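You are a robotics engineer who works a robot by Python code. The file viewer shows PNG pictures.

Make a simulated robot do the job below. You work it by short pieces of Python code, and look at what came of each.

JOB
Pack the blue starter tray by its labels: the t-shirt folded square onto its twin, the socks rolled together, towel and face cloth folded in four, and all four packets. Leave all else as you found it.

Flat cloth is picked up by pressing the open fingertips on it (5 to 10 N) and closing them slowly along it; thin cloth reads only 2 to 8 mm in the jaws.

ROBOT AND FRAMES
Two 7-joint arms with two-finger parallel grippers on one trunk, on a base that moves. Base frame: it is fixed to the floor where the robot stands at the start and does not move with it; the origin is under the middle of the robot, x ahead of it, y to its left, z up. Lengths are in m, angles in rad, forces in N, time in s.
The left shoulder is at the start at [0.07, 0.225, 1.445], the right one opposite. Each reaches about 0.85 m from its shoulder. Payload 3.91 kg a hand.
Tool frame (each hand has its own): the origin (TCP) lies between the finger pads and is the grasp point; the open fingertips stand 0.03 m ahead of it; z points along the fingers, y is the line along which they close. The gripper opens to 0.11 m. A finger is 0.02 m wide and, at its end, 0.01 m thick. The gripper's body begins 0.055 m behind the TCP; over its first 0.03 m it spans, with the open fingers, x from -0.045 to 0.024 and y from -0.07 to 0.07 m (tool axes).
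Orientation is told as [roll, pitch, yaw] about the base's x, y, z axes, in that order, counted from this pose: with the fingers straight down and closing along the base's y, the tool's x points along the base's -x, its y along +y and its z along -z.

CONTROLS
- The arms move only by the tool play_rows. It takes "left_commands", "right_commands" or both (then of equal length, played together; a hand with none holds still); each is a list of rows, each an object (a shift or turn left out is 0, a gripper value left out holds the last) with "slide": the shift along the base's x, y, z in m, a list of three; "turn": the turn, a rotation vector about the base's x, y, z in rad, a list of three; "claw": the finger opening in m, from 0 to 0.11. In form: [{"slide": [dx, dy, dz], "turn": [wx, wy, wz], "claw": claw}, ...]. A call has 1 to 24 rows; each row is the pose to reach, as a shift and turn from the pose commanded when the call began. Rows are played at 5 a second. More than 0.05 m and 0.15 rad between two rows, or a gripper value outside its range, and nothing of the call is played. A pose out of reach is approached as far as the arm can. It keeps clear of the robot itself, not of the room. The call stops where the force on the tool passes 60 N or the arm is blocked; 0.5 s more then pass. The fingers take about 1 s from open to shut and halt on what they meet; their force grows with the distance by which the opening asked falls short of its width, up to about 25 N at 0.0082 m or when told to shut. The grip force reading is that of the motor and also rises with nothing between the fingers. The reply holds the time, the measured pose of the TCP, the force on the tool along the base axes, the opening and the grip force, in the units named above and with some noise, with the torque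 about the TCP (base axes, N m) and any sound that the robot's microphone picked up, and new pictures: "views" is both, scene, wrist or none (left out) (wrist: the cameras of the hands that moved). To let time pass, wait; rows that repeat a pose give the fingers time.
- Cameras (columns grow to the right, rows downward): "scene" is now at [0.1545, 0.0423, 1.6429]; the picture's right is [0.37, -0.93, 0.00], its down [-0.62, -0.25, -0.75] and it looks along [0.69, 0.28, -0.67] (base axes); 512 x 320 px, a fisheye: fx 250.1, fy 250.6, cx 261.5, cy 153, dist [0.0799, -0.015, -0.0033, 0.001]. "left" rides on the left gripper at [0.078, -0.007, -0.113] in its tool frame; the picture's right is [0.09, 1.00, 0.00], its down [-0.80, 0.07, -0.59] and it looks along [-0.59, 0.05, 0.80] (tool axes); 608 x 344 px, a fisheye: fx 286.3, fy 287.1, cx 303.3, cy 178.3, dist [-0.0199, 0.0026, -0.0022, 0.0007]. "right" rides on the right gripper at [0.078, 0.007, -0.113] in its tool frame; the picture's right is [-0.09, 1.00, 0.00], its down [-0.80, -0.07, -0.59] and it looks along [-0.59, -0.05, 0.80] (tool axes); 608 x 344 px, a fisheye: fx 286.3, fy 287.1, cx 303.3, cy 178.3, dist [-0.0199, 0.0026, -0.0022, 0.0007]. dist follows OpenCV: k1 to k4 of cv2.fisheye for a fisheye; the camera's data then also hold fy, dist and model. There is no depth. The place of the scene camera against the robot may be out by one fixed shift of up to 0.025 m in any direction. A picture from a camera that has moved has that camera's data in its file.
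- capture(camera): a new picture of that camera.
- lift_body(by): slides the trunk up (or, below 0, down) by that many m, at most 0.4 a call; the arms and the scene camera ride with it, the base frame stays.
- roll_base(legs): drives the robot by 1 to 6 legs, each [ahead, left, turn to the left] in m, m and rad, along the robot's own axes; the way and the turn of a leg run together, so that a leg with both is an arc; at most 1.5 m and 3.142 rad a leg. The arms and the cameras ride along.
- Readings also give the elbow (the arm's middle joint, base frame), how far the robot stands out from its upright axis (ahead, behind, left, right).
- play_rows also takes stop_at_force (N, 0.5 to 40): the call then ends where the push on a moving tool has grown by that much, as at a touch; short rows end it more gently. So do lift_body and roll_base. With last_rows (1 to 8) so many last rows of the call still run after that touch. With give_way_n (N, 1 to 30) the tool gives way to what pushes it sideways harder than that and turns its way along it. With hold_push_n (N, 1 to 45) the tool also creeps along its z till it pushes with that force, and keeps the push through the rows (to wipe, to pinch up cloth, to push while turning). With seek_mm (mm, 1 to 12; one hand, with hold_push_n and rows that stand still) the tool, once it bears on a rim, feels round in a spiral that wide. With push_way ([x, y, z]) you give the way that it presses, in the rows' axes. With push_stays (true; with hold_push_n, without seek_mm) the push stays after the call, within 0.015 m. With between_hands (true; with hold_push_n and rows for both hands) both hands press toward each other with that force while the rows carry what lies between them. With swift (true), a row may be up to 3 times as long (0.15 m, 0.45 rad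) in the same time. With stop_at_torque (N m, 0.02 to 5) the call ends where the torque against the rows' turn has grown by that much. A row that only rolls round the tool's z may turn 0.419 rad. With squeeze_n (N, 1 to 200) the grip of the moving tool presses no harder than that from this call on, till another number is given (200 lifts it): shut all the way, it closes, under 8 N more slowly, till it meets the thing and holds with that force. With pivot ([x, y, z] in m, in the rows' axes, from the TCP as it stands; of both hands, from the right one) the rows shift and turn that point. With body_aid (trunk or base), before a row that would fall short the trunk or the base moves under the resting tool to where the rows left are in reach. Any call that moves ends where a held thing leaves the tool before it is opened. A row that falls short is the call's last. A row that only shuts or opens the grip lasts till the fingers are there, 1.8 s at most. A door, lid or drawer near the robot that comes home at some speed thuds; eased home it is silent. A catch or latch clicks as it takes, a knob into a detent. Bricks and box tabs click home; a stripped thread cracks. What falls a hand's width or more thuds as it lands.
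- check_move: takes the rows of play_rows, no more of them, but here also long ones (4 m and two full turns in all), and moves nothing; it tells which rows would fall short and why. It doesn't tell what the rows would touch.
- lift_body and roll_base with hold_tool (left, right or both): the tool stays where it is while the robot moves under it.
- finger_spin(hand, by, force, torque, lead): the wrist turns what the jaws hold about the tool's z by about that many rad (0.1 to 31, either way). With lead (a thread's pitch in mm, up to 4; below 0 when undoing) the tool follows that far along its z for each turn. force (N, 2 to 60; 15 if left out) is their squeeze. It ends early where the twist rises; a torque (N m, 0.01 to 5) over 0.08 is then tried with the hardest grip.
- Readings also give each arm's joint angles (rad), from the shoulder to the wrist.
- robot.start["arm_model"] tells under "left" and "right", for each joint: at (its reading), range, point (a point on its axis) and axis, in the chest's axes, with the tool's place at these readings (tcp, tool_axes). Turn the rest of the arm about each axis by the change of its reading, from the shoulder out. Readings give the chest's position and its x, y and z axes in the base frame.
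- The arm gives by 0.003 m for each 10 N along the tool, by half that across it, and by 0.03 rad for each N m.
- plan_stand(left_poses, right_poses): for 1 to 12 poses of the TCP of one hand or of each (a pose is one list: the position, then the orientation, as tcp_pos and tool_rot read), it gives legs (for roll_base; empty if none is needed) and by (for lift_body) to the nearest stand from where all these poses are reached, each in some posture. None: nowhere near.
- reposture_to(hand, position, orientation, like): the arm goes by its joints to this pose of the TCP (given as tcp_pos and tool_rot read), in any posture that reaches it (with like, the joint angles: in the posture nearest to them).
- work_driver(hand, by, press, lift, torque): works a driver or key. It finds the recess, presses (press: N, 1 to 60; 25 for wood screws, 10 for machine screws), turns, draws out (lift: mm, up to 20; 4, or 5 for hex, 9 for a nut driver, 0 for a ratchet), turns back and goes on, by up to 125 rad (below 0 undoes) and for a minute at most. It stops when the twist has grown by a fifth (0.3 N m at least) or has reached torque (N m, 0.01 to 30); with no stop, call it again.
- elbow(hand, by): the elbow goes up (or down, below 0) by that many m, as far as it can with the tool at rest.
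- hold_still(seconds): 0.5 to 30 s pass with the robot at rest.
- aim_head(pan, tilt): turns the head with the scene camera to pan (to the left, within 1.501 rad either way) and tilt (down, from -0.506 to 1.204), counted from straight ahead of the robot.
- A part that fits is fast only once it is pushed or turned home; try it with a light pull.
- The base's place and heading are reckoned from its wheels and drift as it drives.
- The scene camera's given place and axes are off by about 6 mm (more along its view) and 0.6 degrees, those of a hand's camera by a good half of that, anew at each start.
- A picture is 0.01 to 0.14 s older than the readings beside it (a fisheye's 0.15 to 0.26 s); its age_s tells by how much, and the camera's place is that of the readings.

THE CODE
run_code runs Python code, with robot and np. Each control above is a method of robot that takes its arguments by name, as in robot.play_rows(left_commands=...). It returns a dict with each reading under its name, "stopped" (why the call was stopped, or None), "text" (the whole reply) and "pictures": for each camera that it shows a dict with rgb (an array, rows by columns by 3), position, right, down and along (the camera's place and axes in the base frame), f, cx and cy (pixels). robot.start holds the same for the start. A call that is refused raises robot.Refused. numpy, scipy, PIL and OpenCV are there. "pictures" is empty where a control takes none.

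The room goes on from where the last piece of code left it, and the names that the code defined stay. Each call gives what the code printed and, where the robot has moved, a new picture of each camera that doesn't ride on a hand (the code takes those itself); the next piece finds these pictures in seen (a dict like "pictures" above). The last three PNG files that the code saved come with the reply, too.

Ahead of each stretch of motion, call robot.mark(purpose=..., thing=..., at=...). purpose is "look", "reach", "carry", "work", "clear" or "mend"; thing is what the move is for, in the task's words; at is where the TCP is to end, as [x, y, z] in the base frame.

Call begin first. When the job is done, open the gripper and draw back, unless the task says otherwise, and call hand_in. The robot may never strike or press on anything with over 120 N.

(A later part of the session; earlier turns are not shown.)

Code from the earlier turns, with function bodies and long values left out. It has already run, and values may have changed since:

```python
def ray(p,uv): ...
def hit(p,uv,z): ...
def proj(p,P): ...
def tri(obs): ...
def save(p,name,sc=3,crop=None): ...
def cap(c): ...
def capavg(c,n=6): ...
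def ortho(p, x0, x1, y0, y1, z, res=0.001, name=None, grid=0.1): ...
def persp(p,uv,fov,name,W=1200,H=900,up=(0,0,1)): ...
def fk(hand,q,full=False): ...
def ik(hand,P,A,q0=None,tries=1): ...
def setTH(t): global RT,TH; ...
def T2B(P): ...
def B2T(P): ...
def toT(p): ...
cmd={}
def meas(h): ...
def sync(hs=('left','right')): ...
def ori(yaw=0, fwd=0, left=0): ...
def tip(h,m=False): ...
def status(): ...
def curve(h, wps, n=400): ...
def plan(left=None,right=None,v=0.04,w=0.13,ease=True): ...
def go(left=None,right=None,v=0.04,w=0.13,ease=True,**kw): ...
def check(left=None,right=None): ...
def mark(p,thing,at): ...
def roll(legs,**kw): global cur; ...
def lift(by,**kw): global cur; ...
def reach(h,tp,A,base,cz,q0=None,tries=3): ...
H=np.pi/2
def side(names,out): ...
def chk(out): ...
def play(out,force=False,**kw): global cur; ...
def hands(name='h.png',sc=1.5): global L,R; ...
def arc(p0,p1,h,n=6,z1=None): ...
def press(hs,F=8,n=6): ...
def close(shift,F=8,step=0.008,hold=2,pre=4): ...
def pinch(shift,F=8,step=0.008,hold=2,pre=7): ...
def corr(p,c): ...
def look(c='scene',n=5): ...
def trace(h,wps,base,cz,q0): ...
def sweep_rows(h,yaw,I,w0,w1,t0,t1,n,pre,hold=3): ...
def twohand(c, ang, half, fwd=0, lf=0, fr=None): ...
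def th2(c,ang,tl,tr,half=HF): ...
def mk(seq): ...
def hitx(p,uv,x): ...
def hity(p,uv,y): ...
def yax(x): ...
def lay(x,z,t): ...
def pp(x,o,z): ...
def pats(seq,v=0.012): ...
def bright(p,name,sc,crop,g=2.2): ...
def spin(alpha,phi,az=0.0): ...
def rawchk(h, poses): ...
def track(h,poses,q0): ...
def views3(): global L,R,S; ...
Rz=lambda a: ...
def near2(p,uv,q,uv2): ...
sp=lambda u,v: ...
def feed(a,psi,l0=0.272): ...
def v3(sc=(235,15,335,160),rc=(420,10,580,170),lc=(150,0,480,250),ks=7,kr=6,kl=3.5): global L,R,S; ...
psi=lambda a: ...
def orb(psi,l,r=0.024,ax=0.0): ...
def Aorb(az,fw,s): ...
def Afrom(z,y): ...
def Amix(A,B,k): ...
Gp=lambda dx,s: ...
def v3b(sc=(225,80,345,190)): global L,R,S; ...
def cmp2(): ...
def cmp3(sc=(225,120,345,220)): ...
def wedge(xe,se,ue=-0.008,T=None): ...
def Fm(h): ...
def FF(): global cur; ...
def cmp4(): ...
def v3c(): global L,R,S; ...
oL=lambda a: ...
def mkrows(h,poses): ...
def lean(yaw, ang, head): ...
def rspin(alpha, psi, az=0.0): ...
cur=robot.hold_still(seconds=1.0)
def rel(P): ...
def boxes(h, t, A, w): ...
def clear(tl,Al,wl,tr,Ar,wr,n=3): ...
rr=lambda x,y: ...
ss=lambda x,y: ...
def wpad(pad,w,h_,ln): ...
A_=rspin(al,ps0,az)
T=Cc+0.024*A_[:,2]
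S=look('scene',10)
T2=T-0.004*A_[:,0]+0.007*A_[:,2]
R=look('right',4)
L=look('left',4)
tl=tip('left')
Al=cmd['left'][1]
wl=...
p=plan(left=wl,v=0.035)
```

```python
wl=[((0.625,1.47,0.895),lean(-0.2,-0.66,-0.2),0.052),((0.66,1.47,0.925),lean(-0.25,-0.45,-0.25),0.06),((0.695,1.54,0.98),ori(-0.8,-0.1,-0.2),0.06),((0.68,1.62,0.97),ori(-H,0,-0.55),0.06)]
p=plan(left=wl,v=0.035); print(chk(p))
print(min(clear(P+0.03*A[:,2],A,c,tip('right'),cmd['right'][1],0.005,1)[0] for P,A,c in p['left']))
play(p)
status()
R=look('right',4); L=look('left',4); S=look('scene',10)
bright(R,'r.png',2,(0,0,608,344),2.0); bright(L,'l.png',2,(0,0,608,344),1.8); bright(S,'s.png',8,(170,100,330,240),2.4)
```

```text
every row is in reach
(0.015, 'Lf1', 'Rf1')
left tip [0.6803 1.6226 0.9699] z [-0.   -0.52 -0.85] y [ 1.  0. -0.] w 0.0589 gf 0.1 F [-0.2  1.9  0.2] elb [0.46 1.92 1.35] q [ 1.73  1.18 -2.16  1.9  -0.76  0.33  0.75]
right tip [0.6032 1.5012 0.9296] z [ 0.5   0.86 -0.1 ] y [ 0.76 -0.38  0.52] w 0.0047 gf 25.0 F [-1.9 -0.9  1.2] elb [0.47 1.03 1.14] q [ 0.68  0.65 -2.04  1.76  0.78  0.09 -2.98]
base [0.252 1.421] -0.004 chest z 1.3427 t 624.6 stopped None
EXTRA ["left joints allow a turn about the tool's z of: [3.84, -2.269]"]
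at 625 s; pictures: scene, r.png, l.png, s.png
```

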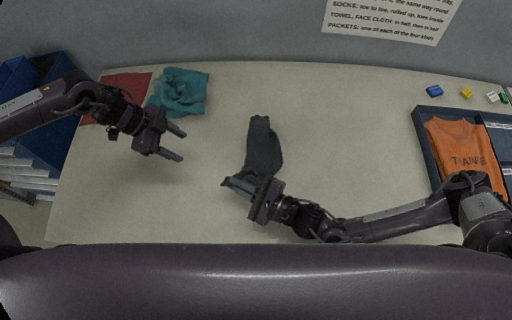

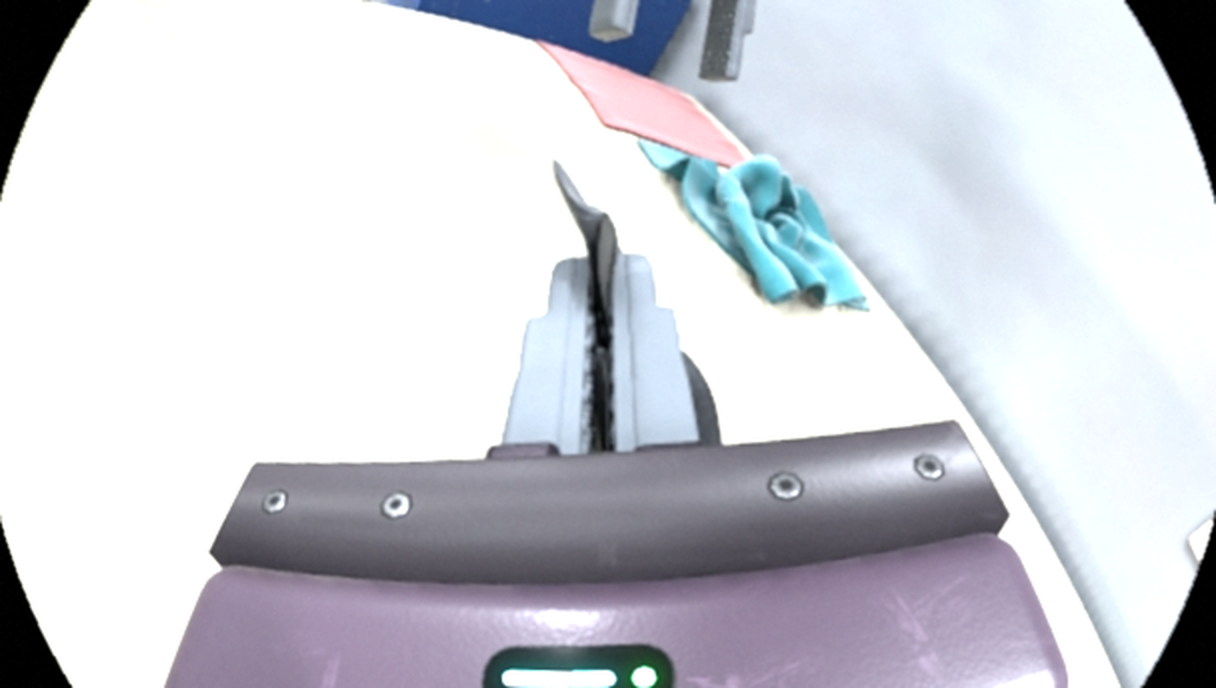

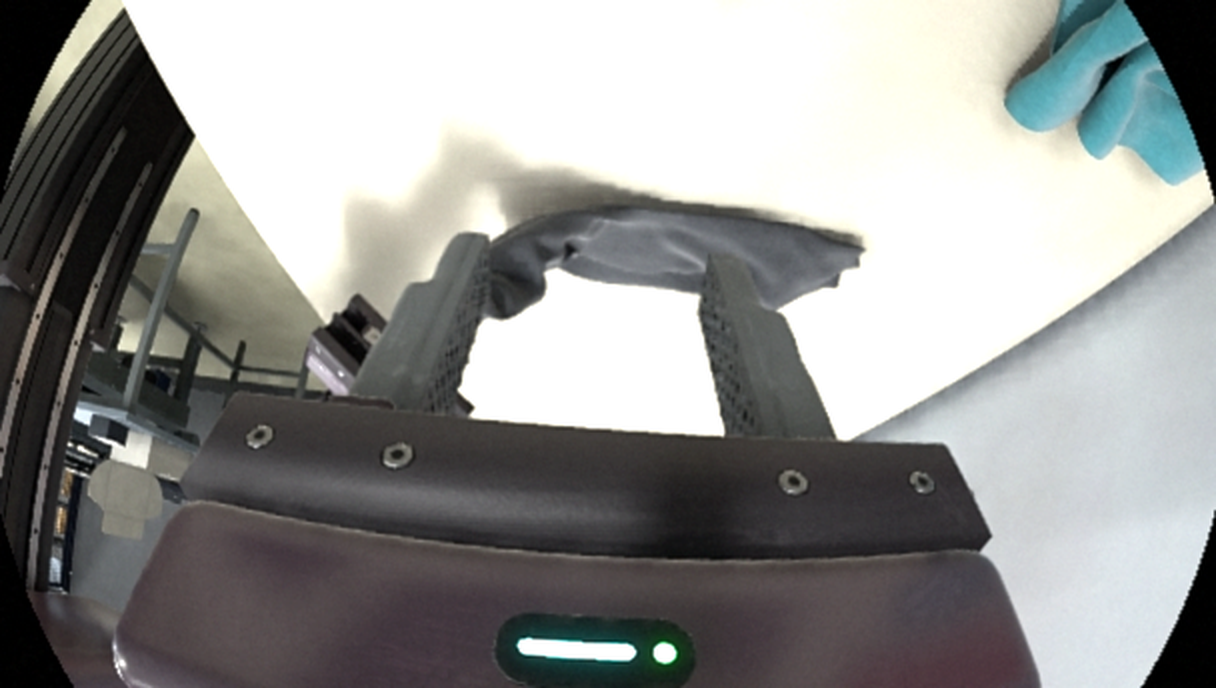

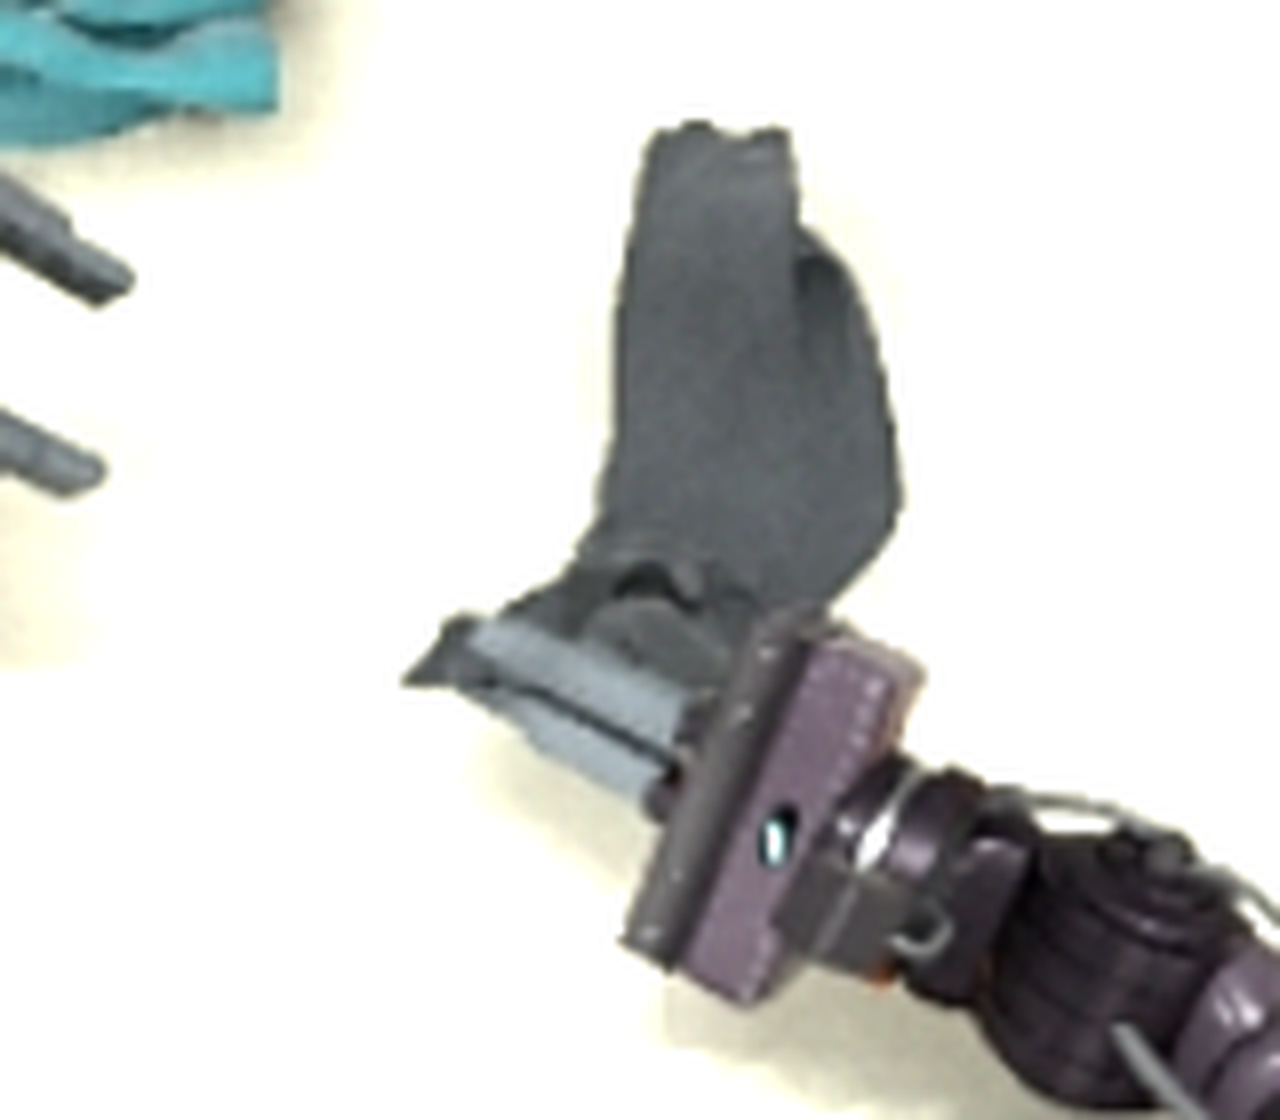

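```python
def twirl(p0,p1,a0,a1,z0,z1,s0,s1,n=None):
    n=n or max(2,int(np.ceil(abs(s1-s0)/0.5)))
    return [(np.array(p0)+(np.array(p1)-np.array(p0))*u,rspin(a0+(a1-a0)*u,s0+(s1-s0)*u,z0+(z1-z0)*u),None) for u in np.linspace(0,1,n+1)[1:]]
P0r=tip('right').copy(); P1r=np.array([0.625,1.495,0.935])
wr=twirl(P0r,P1r,0.1,0.1,-0.52,-0.25,-0.56,2.4)
tl=tip('left'); wl=[(tl+(np.array([0.625,1.615,0.965])-tl)*min(1,(i+1)/3),ori(-H,0,-0.55-0.2*min(1,(i+1)/3)),0.06+0.02*min(1,(i+1)/3)) for i in range(len(wr))]
p=plan(left=wl,right=wr,v=0.03,w=0.14); print(len(p['right']),chk(p))
mark('work','socks',P1r)
play(p)
status()
R=look('right',4); L=look('left',4); S=look('scene',10)
bright(R,'r.png',2,(0,0,608,344),2.0); bright(L,'l.png',3.5,(150,20,500,230),2.2); bright(S,'s.png',8,(170,100,330,240),2.4)
```

```text
23 every row is in reach
left tip [0.6252 1.617  0.9646] z [ 0.   -0.68 -0.73] y [1. 0. 0.] w 0.0788 gf 0.0 F [1.2 1.1 0.6] elb [0.4  1.94 1.33] q [ 1.58  1.38 -2.12  2.   -0.65  0.41  0.61]
right tip [0.6247 1.4963 0.9366] z [ 0.24  0.97 -0.1 ] y [-0.73  0.12 -0.67] w 0.0043 gf 24.4 F [-2.2  0.3  1.9] elb [0.43 1.   1.14] q [ 0.48  0.76 -1.48  1.72  0.09  0.41 -0.15]
base [0.252 1.421] -0.004 chest z 1.3418 t 630.2 stopped None
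EXTRA ["left joints allow a turn about the tool's z of: [3.665, -2.443]", "right joints allow a turn about the tool's z of: [4.014, -3.316]"]
at 631 s; pictures: scene, r.png, l.png, s.png
```

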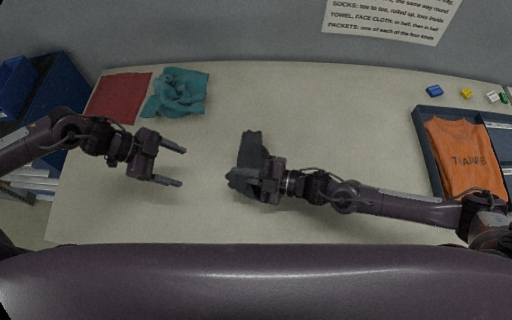

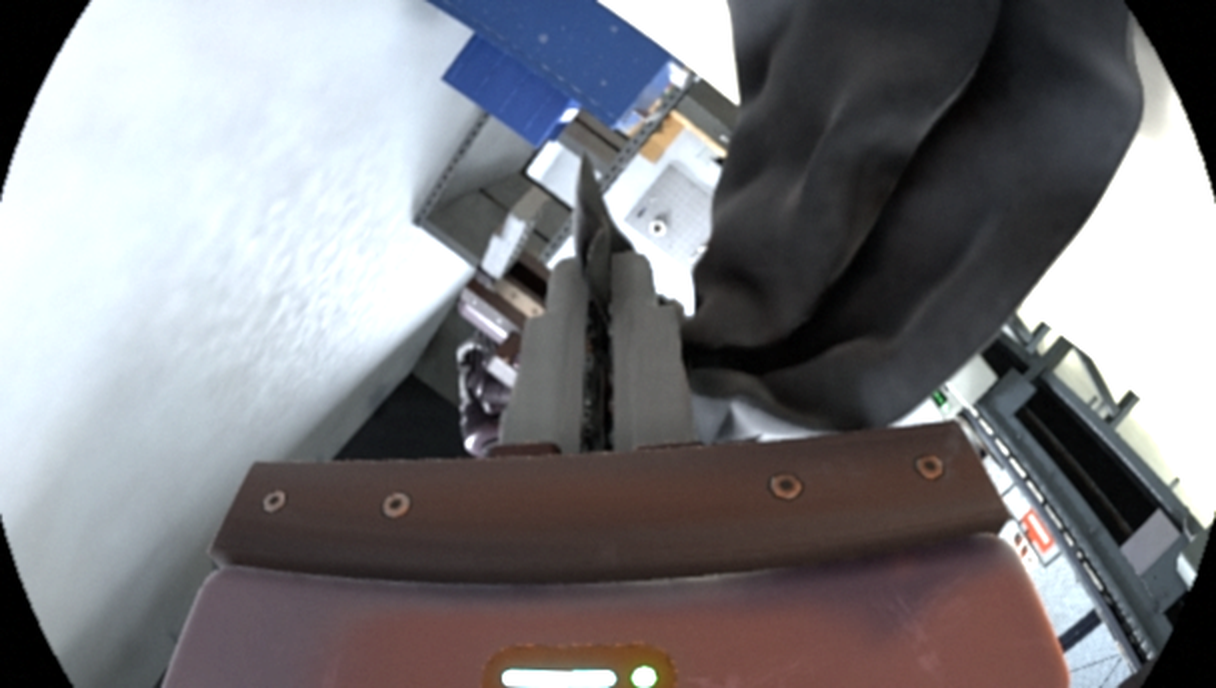

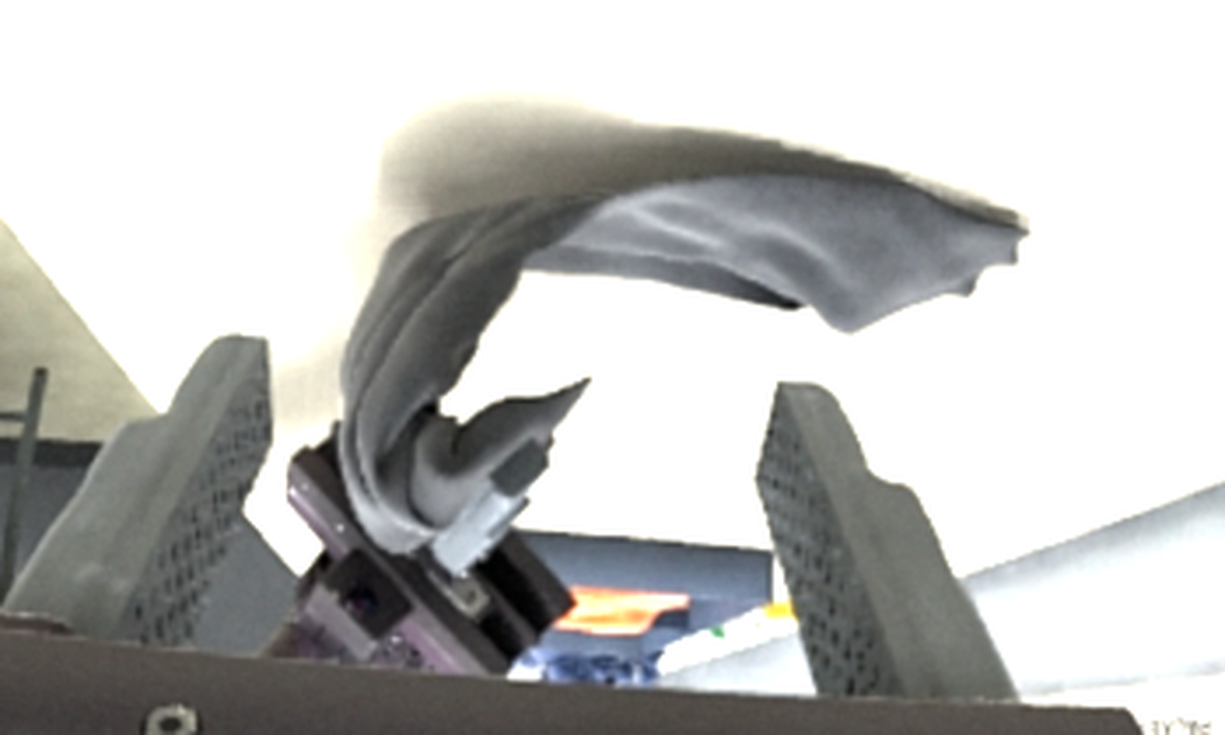

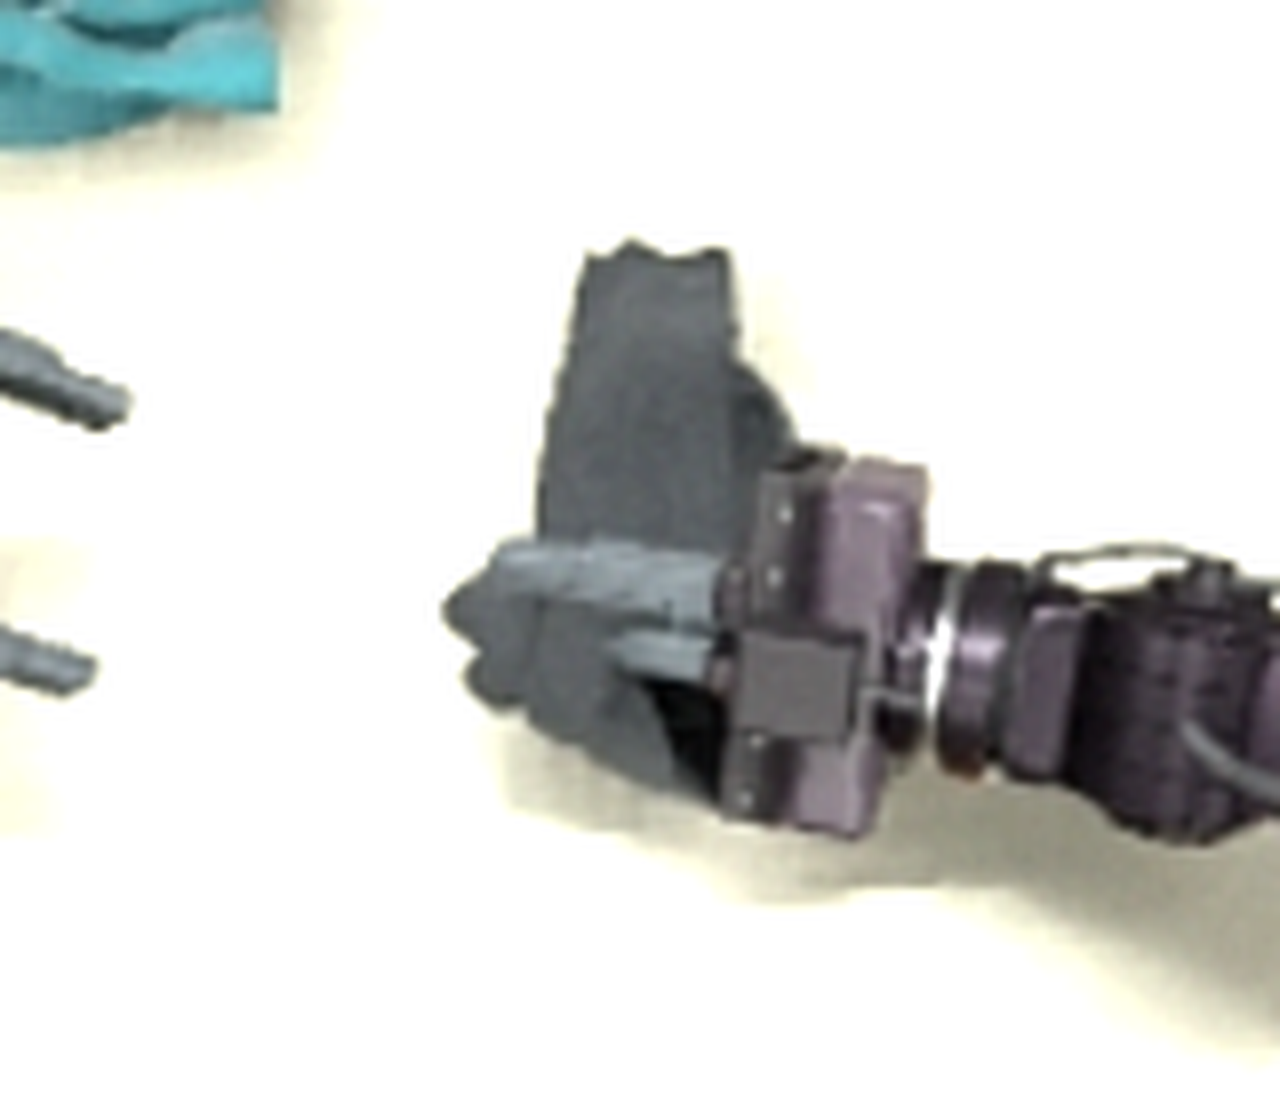

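```python
P2r=np.array([0.635,1.475,0.93])
wr=twirl(P1r,P2r,0.1,0.28,-0.25,-0.45,2.4,4.4)
p=plan(right=wr,v=0.03,w=0.14); print(len(p['right']),chk(p))
play(p)
status()
R=look('right',4); L=look('left',4); S=look('scene',10)
bright(R,'r.png',2,(0,0,608,344),2.0); bright(L,'l.png',3.5,(150,20,500,230),2.2); bright(S,'s.png',8,(170,100,330,240),2.4)
```

```text
16 every row is in reach
left tip [0.6252 1.617  0.9647] z [ 0.   -0.68 -0.73] y [1. 0. 0.] w 0.0788 gf 0.0 F [1.9 1.2 0.5] elb [0.4  1.94 1.33] q [ 1.58  1.38 -2.12  2.   -0.65  0.41  0.61]
right tip [0.6349 1.4759 0.9311] z [ 0.42  0.87 -0.27] y [-0.16  0.37  0.91] w 0.0043 gf 25.1 F [-3.  -0.9  1.1] elb [0.36 1.   1.12] q [ 0.12  0.76 -1.06  1.88 -0.09  0.07  1.7 ]
base [0.252 1.421] -0.004 chest z 1.3433 t 634.4 stopped None
EXTRA ["right joints allow a turn about the tool's z of: [1.92, -5.236]"]
at 634 s; pictures: scene, r.png, l.png, s.png
```

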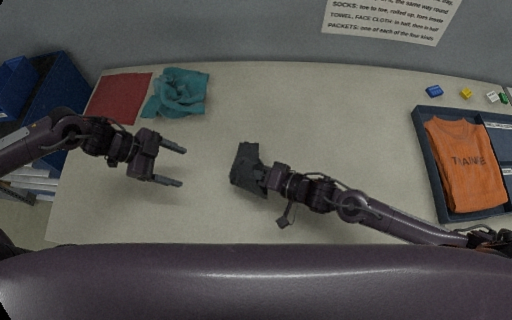

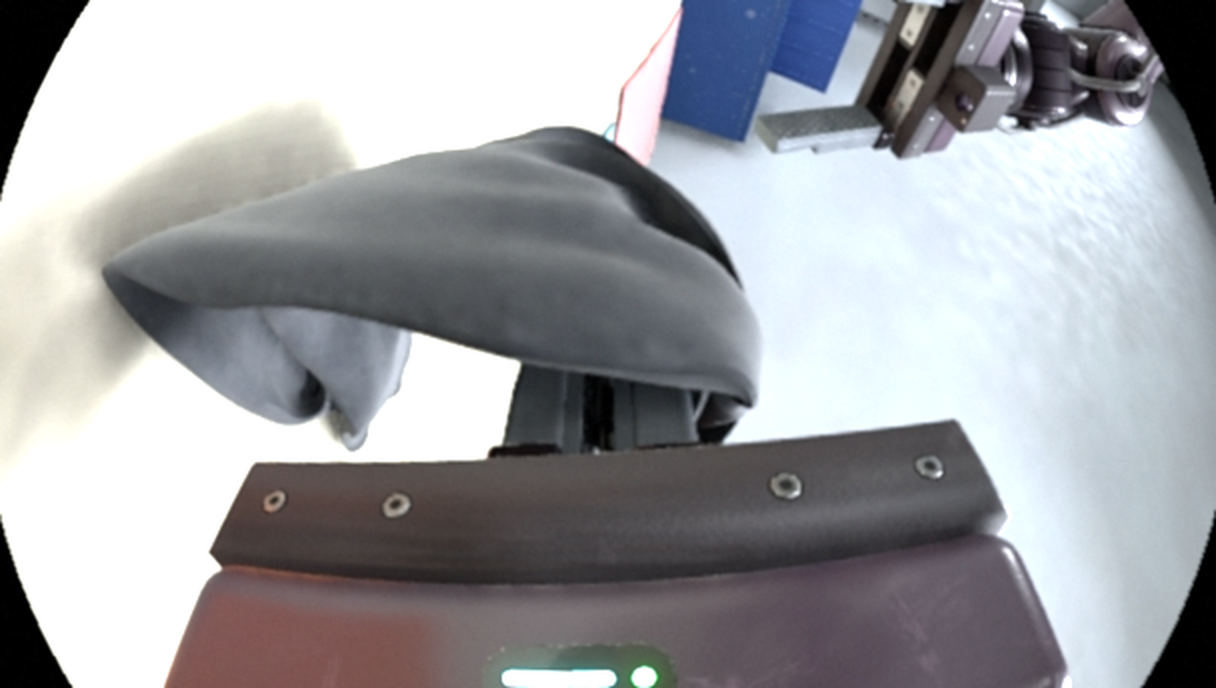

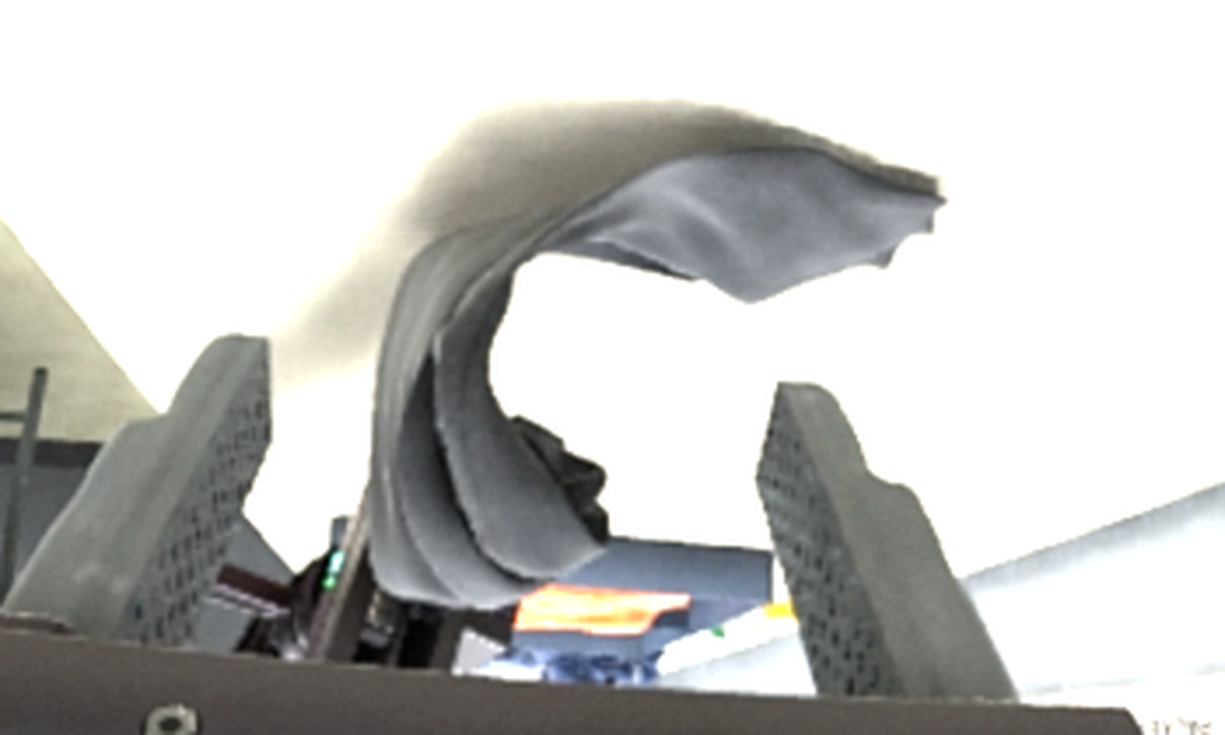

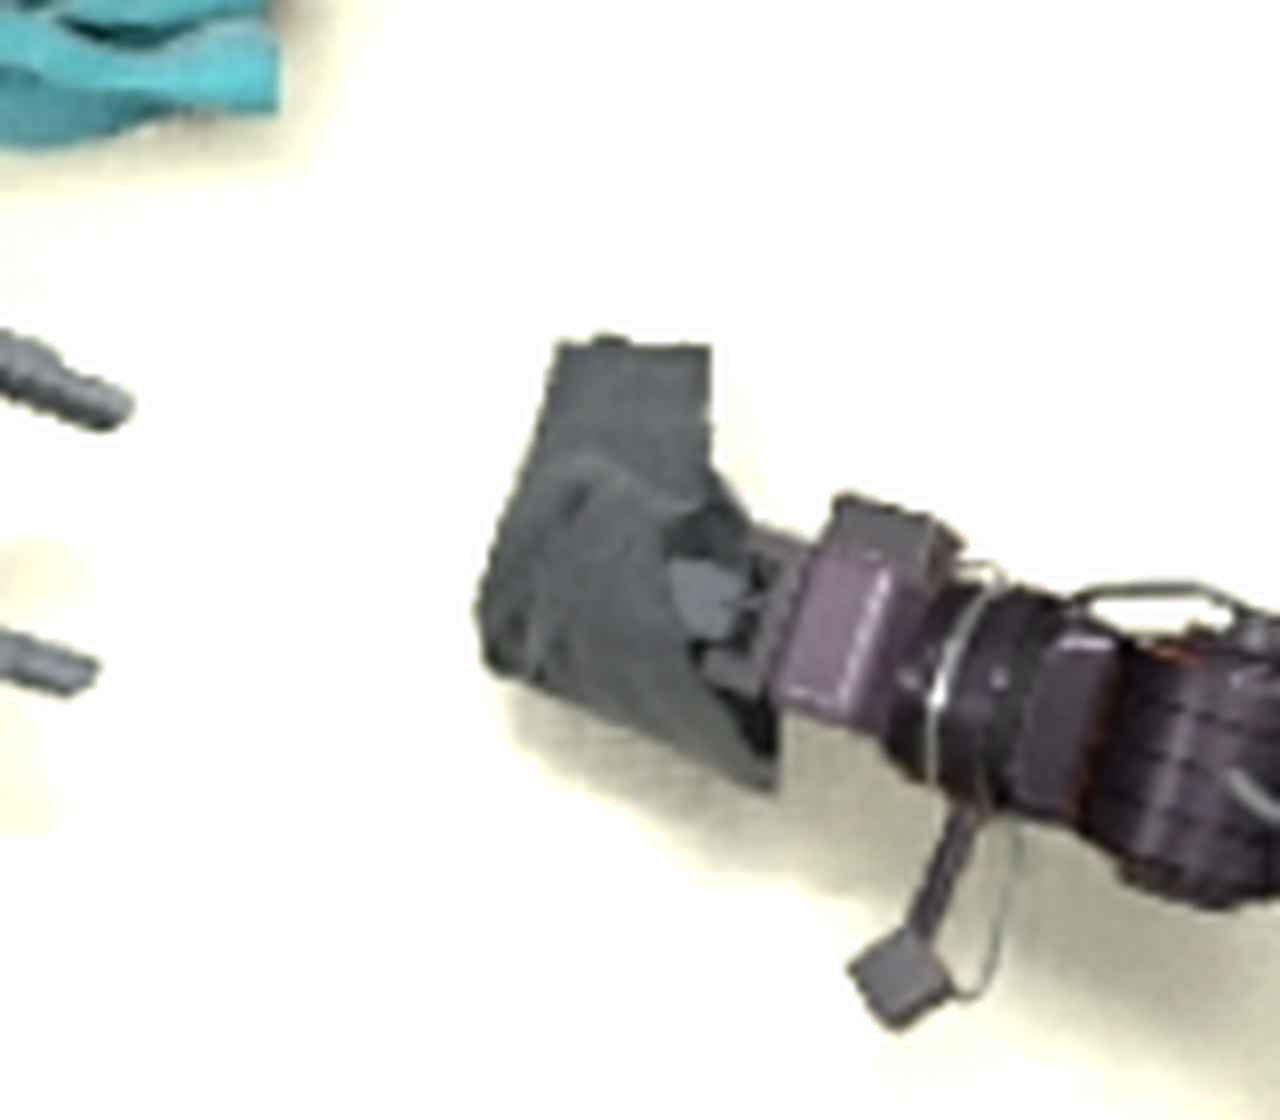

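```python
P3r=np.array([0.63,1.47,0.915]); P4r=np.array([0.625,1.47,0.862])
for pe in (6.35,6.28,6.2,6.1):
    wr=twirl(P2r,P3r,0.28,0.28,-0.45,-0.42,4.4,5.6)+twirl(P3r,P4r,0.28,0.28,-0.42,-0.4,5.6,pe,2)
    p=plan(right=wr,v=0.025,w=0.14); t=chk(p); print(pe,len(p['right']),t)
    if 'every row' in t: break
for (q_,e,el) in track('right',[(P+0.03*A[:,2],A) for P,A,c in p['right'][::3]]+[wr[-1][:2]],cur['right_joint angles']): print(np.round(q_,2),round(e,4),np.round(el,2))
```

```text
6.35 15 every row is in reach
[ 0.12  0.75 -1.05  1.87 -0.1   0.07  1.77] 0.0 [0.35 1.   1.11]
[ 0.06  0.72 -0.97  1.85 -0.17  0.08  2.14] 0.0 [0.34 1.01 1.11]
[-0.04  0.66 -0.82  1.83 -0.29  0.09  2.48] 0.0 [0.32 1.02 1.1 ]
[-0.11  0.59 -0.71  1.79 -0.4   0.1   2.82] 0.0 [0.3  1.04 1.09]
[-0.24  0.34 -0.42  1.65 -0.7   0.07  2.97] 0.0 [0.27 1.1  1.06]
[-0.29  0.12 -0.18  1.55 -0.94 -0.04  2.97] 0.0 [0.25 1.16 1.05]
at 634 s; pictures: scene
```

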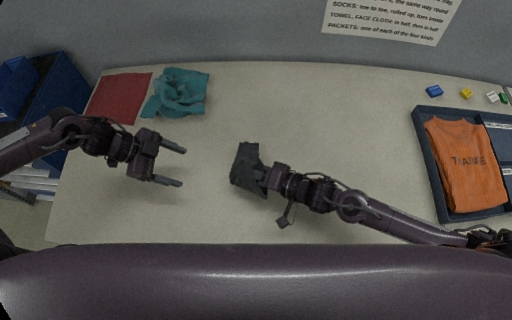

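```python
mark('work','socks',P4r)
play(p)
status()
R=look('right',4); L=look('left',4); S=look('scene',10)
bright(R,'r.png',2,(0,0,608,344),2.0); bright(L,'l.png',3.5,(150,20,500,230),2.2); bright(S,'s.png',8,(170,100,330,240),2.4)
```

```text
left tip [0.6253 1.617  0.9648] z [ 0.01 -0.68 -0.73] y [1.   0.   0.01] w 0.0788 gf 0.0 F [ 0.8  0.4 -0.2] elb [0.4  1.94 1.33] q [ 1.58  1.38 -2.12  2.   -0.65  0.41  0.61]
right tip [0.6242 1.4704 0.8628] z [ 0.37  0.88 -0.28] y [ 0.91 -0.4  -0.07] w 0.0039 gf 25.0 F [-2.1 -0.2  1.7] elb [0.25 1.15 1.05] q [-0.29  0.16 -0.22  1.57 -0.91 -0.02  3.01]
base [0.252 1.421] -0.004 chest z 1.3426 t 638.0 stopped None
EXTRA ["right joints allow a turn about the tool's z of: [0.175, -6.283]"]
at 639 s; pictures: scene, r.png, l.png, s.png
```

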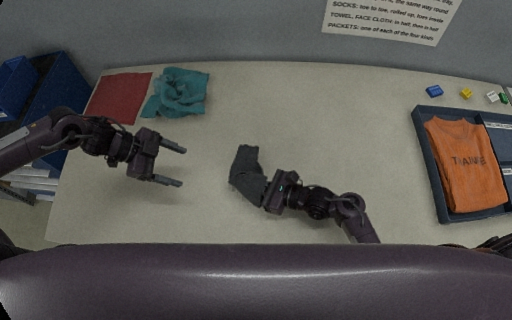

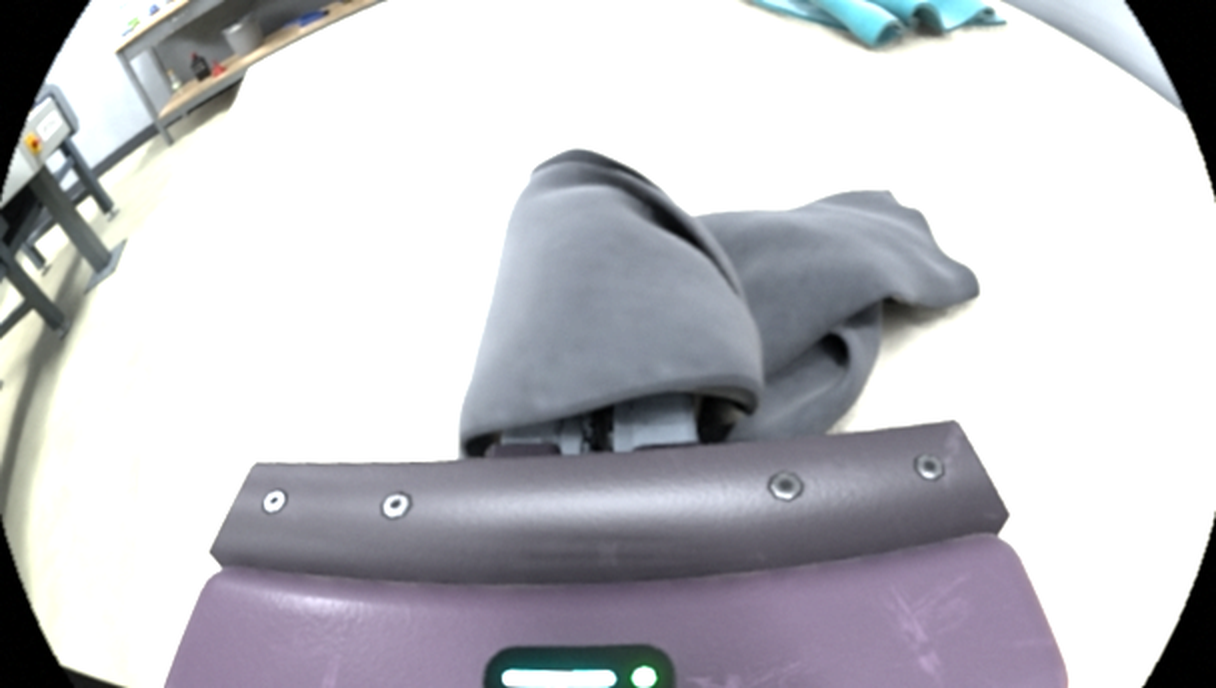

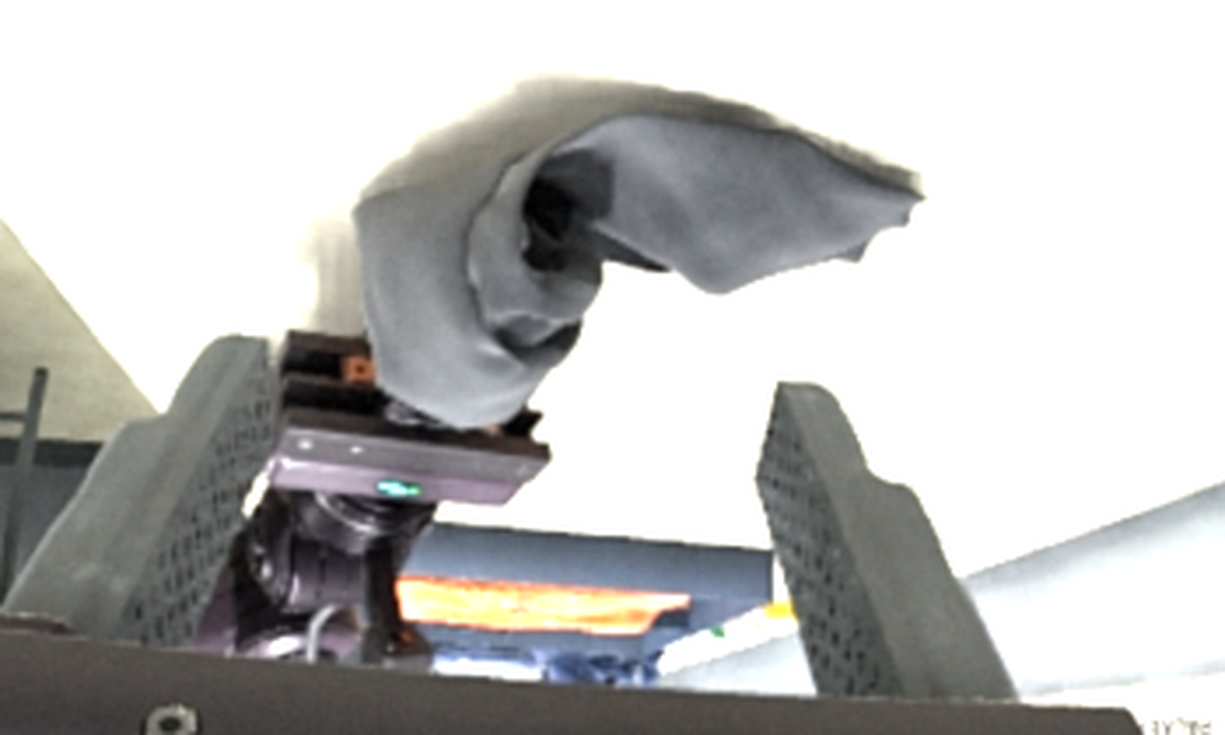

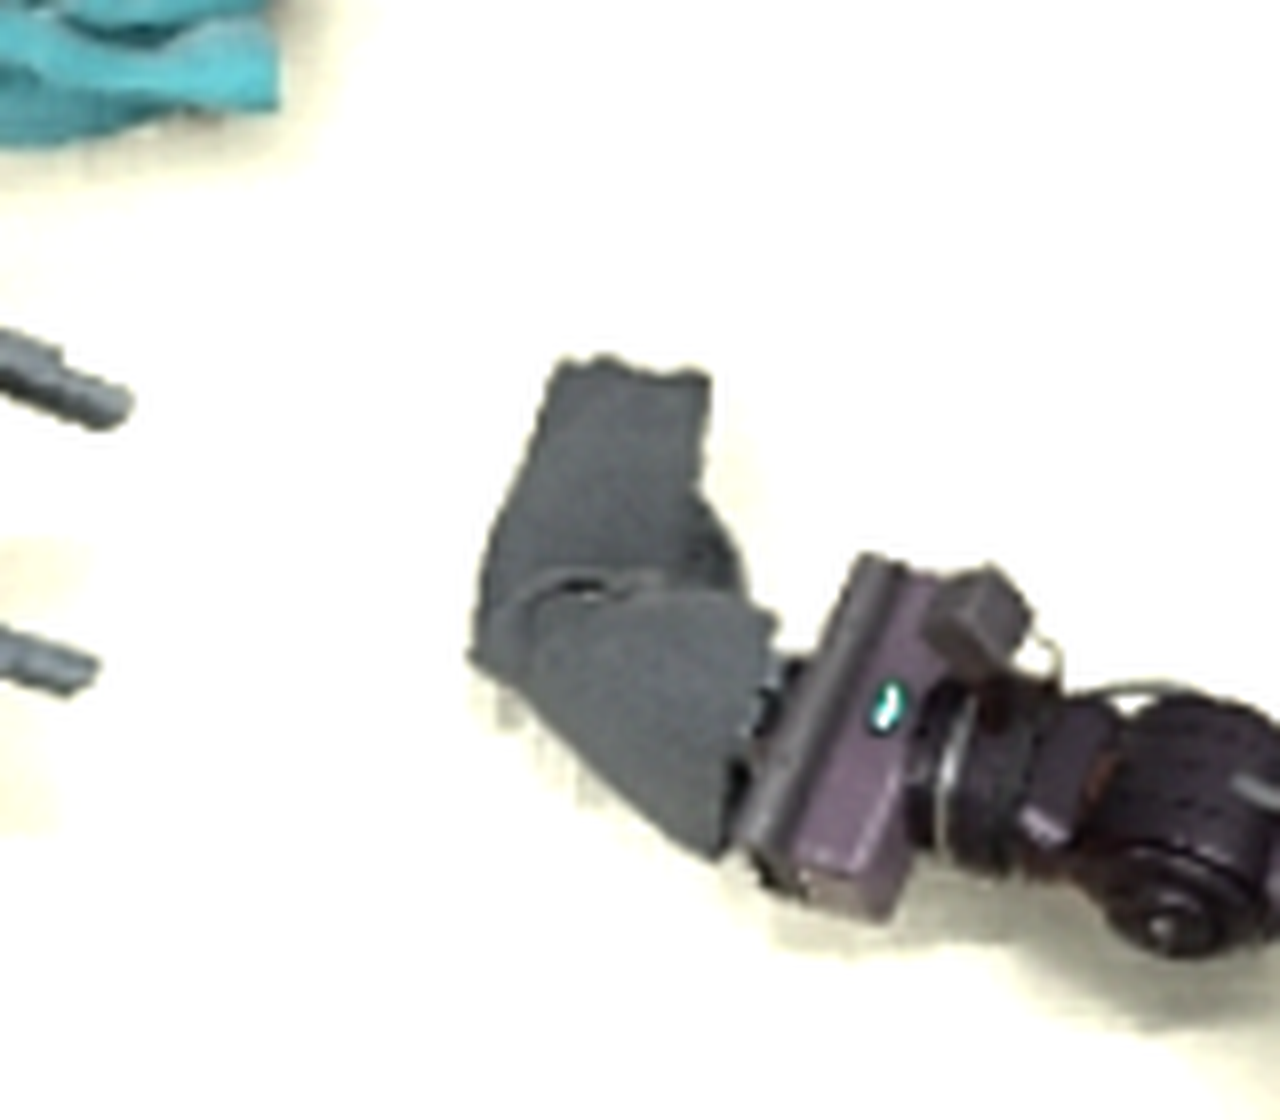

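```python
for nm,pp,g in (('o.png',S,2.8),('o2.png',R,2.0),('o3.png',L,2.2)):
    q=dict(pp); q['rgb']=np.clip(pp['rgb']*g,0,255).astype(np.uint8)
    _=ortho(q,0.54,0.82,1.36,1.56,0.84,0.0004,nm,0.02)
side(['o.png','o2.png','o3.png'],'s.png')
bright(R,'r.png',5,(330,70,520,230),2.6)
ll=lambda x,y:(150+x/3.5,20+y/3.5); ss=lambda x,y:(170+x/8,100+y/8)
for nm,a,b in (('cuffL',ll(922,197),(444,95.5)),('cuffR',ll(860,260),(489,146)),('hump',ll(720,292),(442,150)),('cone tip',ll(600,270),(290,76))):
    P,e=near2(L,a,R,b); print(nm,np.round(P,3),round(e,4))
```

```text
cuffL [0.766 1.49  0.825] 0.0028
cuffR [0.764 1.429 0.819] 0.0009
hump [0.703 1.433 0.845] 0.0008
cone tip [0.643 1.513 0.88 ] 0.0098
at 639 s; pictures: s.png, r.png
```

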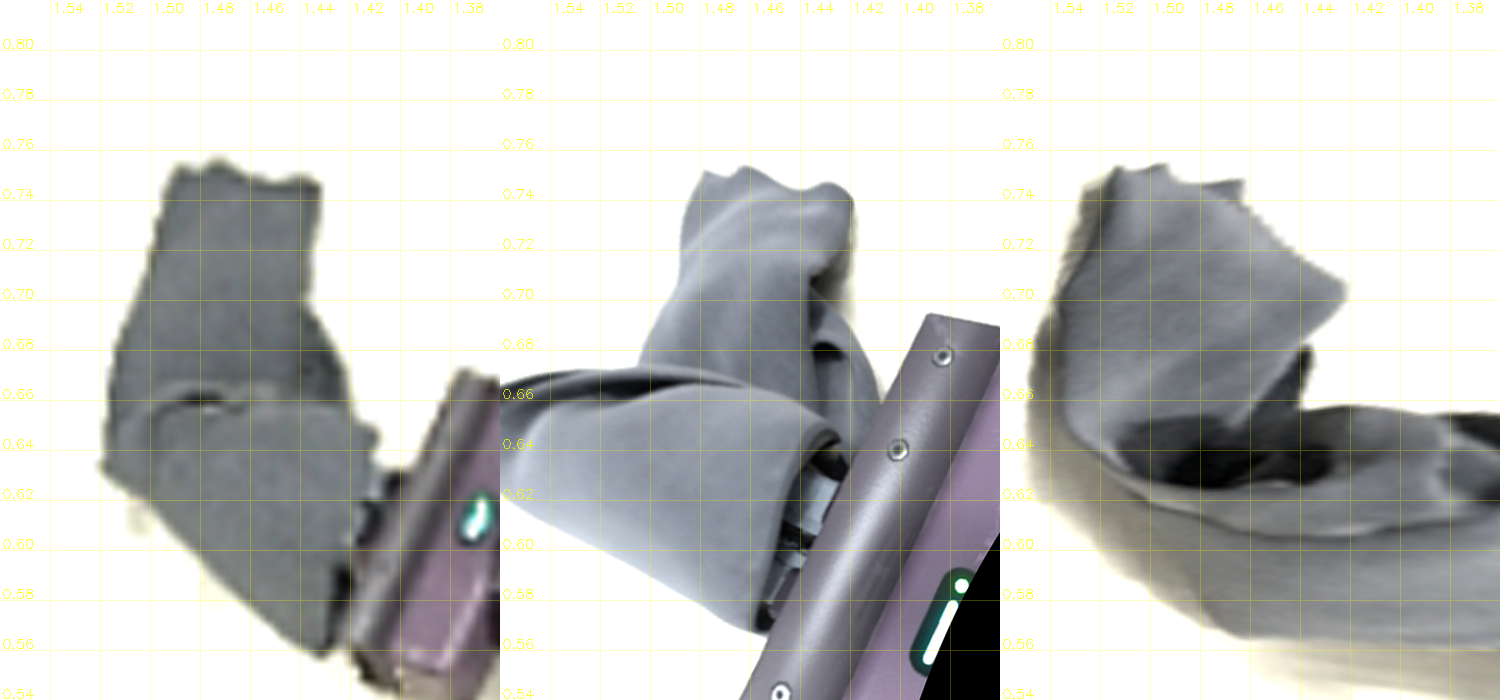

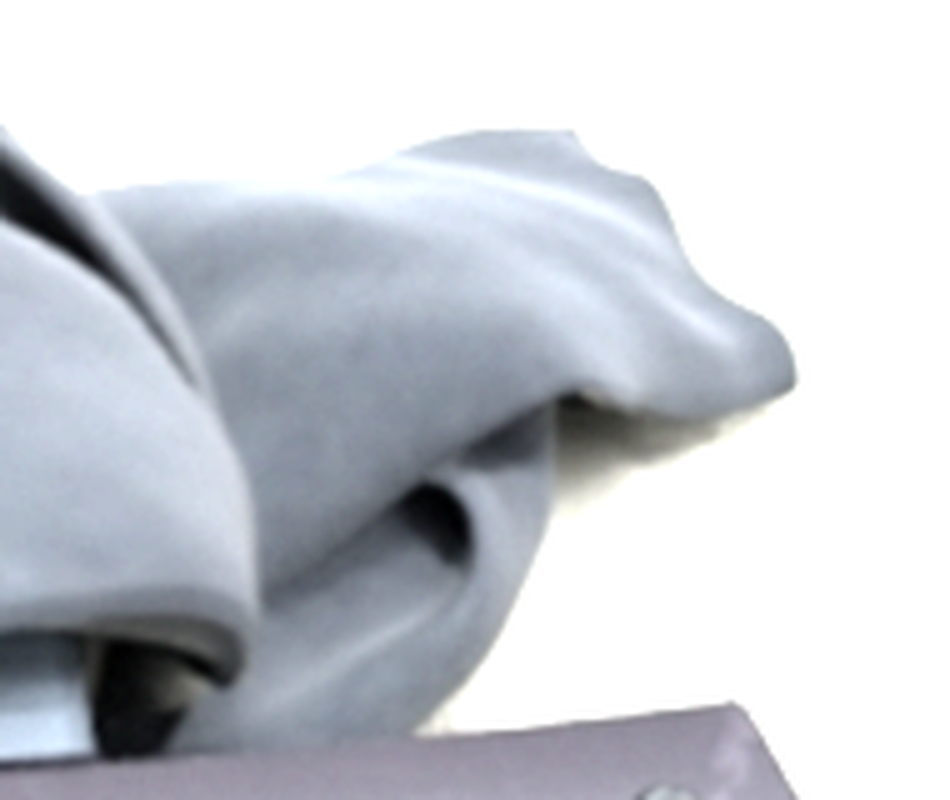

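```python
Gc=np.array([0.753,1.463,0.828]); Ac=ori(-H,-0.1,-0.2)
p=plan(left=[((0.72,1.53,0.93),ori(-H,0,-0.4),0.05),(Gc+[0,0.005,0.04],Ac,0.04),(Gc,Ac,0.04)],v=0.035); print(chk(p))
print(min(clear(P+0.03*A[:,2],A,c,tip('right'),cmd['right'][1],0.005,1)[0] for P,A,c in p['left']))
mark('reach','socks',Gc)
play(p)
status()
R=look('right',4); L=look('left',4)
bright(R,'r.png',4,(270,0,570,230),2.4); bright(L,'l.png',2,(0,0,608,344),2.0)
```

```text
every row is in reach
(0.073, 'Lbody', 'Rf1')
left tip [0.7533 1.4639 0.828 ] z [-0.1  -0.2  -0.98] y [ 1.   -0.01 -0.1 ] w 0.0417 gf 0.1 F [-0.5  2.3  0. ] elb [0.61 1.7  1.28] q [ 1.4   0.22 -2.12  1.17 -0.84  0.25  1.03]
right tip [0.6249 1.47   0.8636] z [ 0.37  0.88 -0.28] y [ 0.91 -0.41 -0.06] w 0.0039 gf 24.3 F [-2.5 -0.6  0.2] elb [0.25 1.15 1.05] q [-0.3   0.16 -0.22  1.58 -0.9  -0.02  3.01]
base [0.252 1.421] -0.004 chest z 1.3426 t 641.0 stopped None
EXTRA ["left joints allow a turn about the tool's z of: [4.363, -2.443]"]
at 641 s; pictures: scene, r.png, l.png
```

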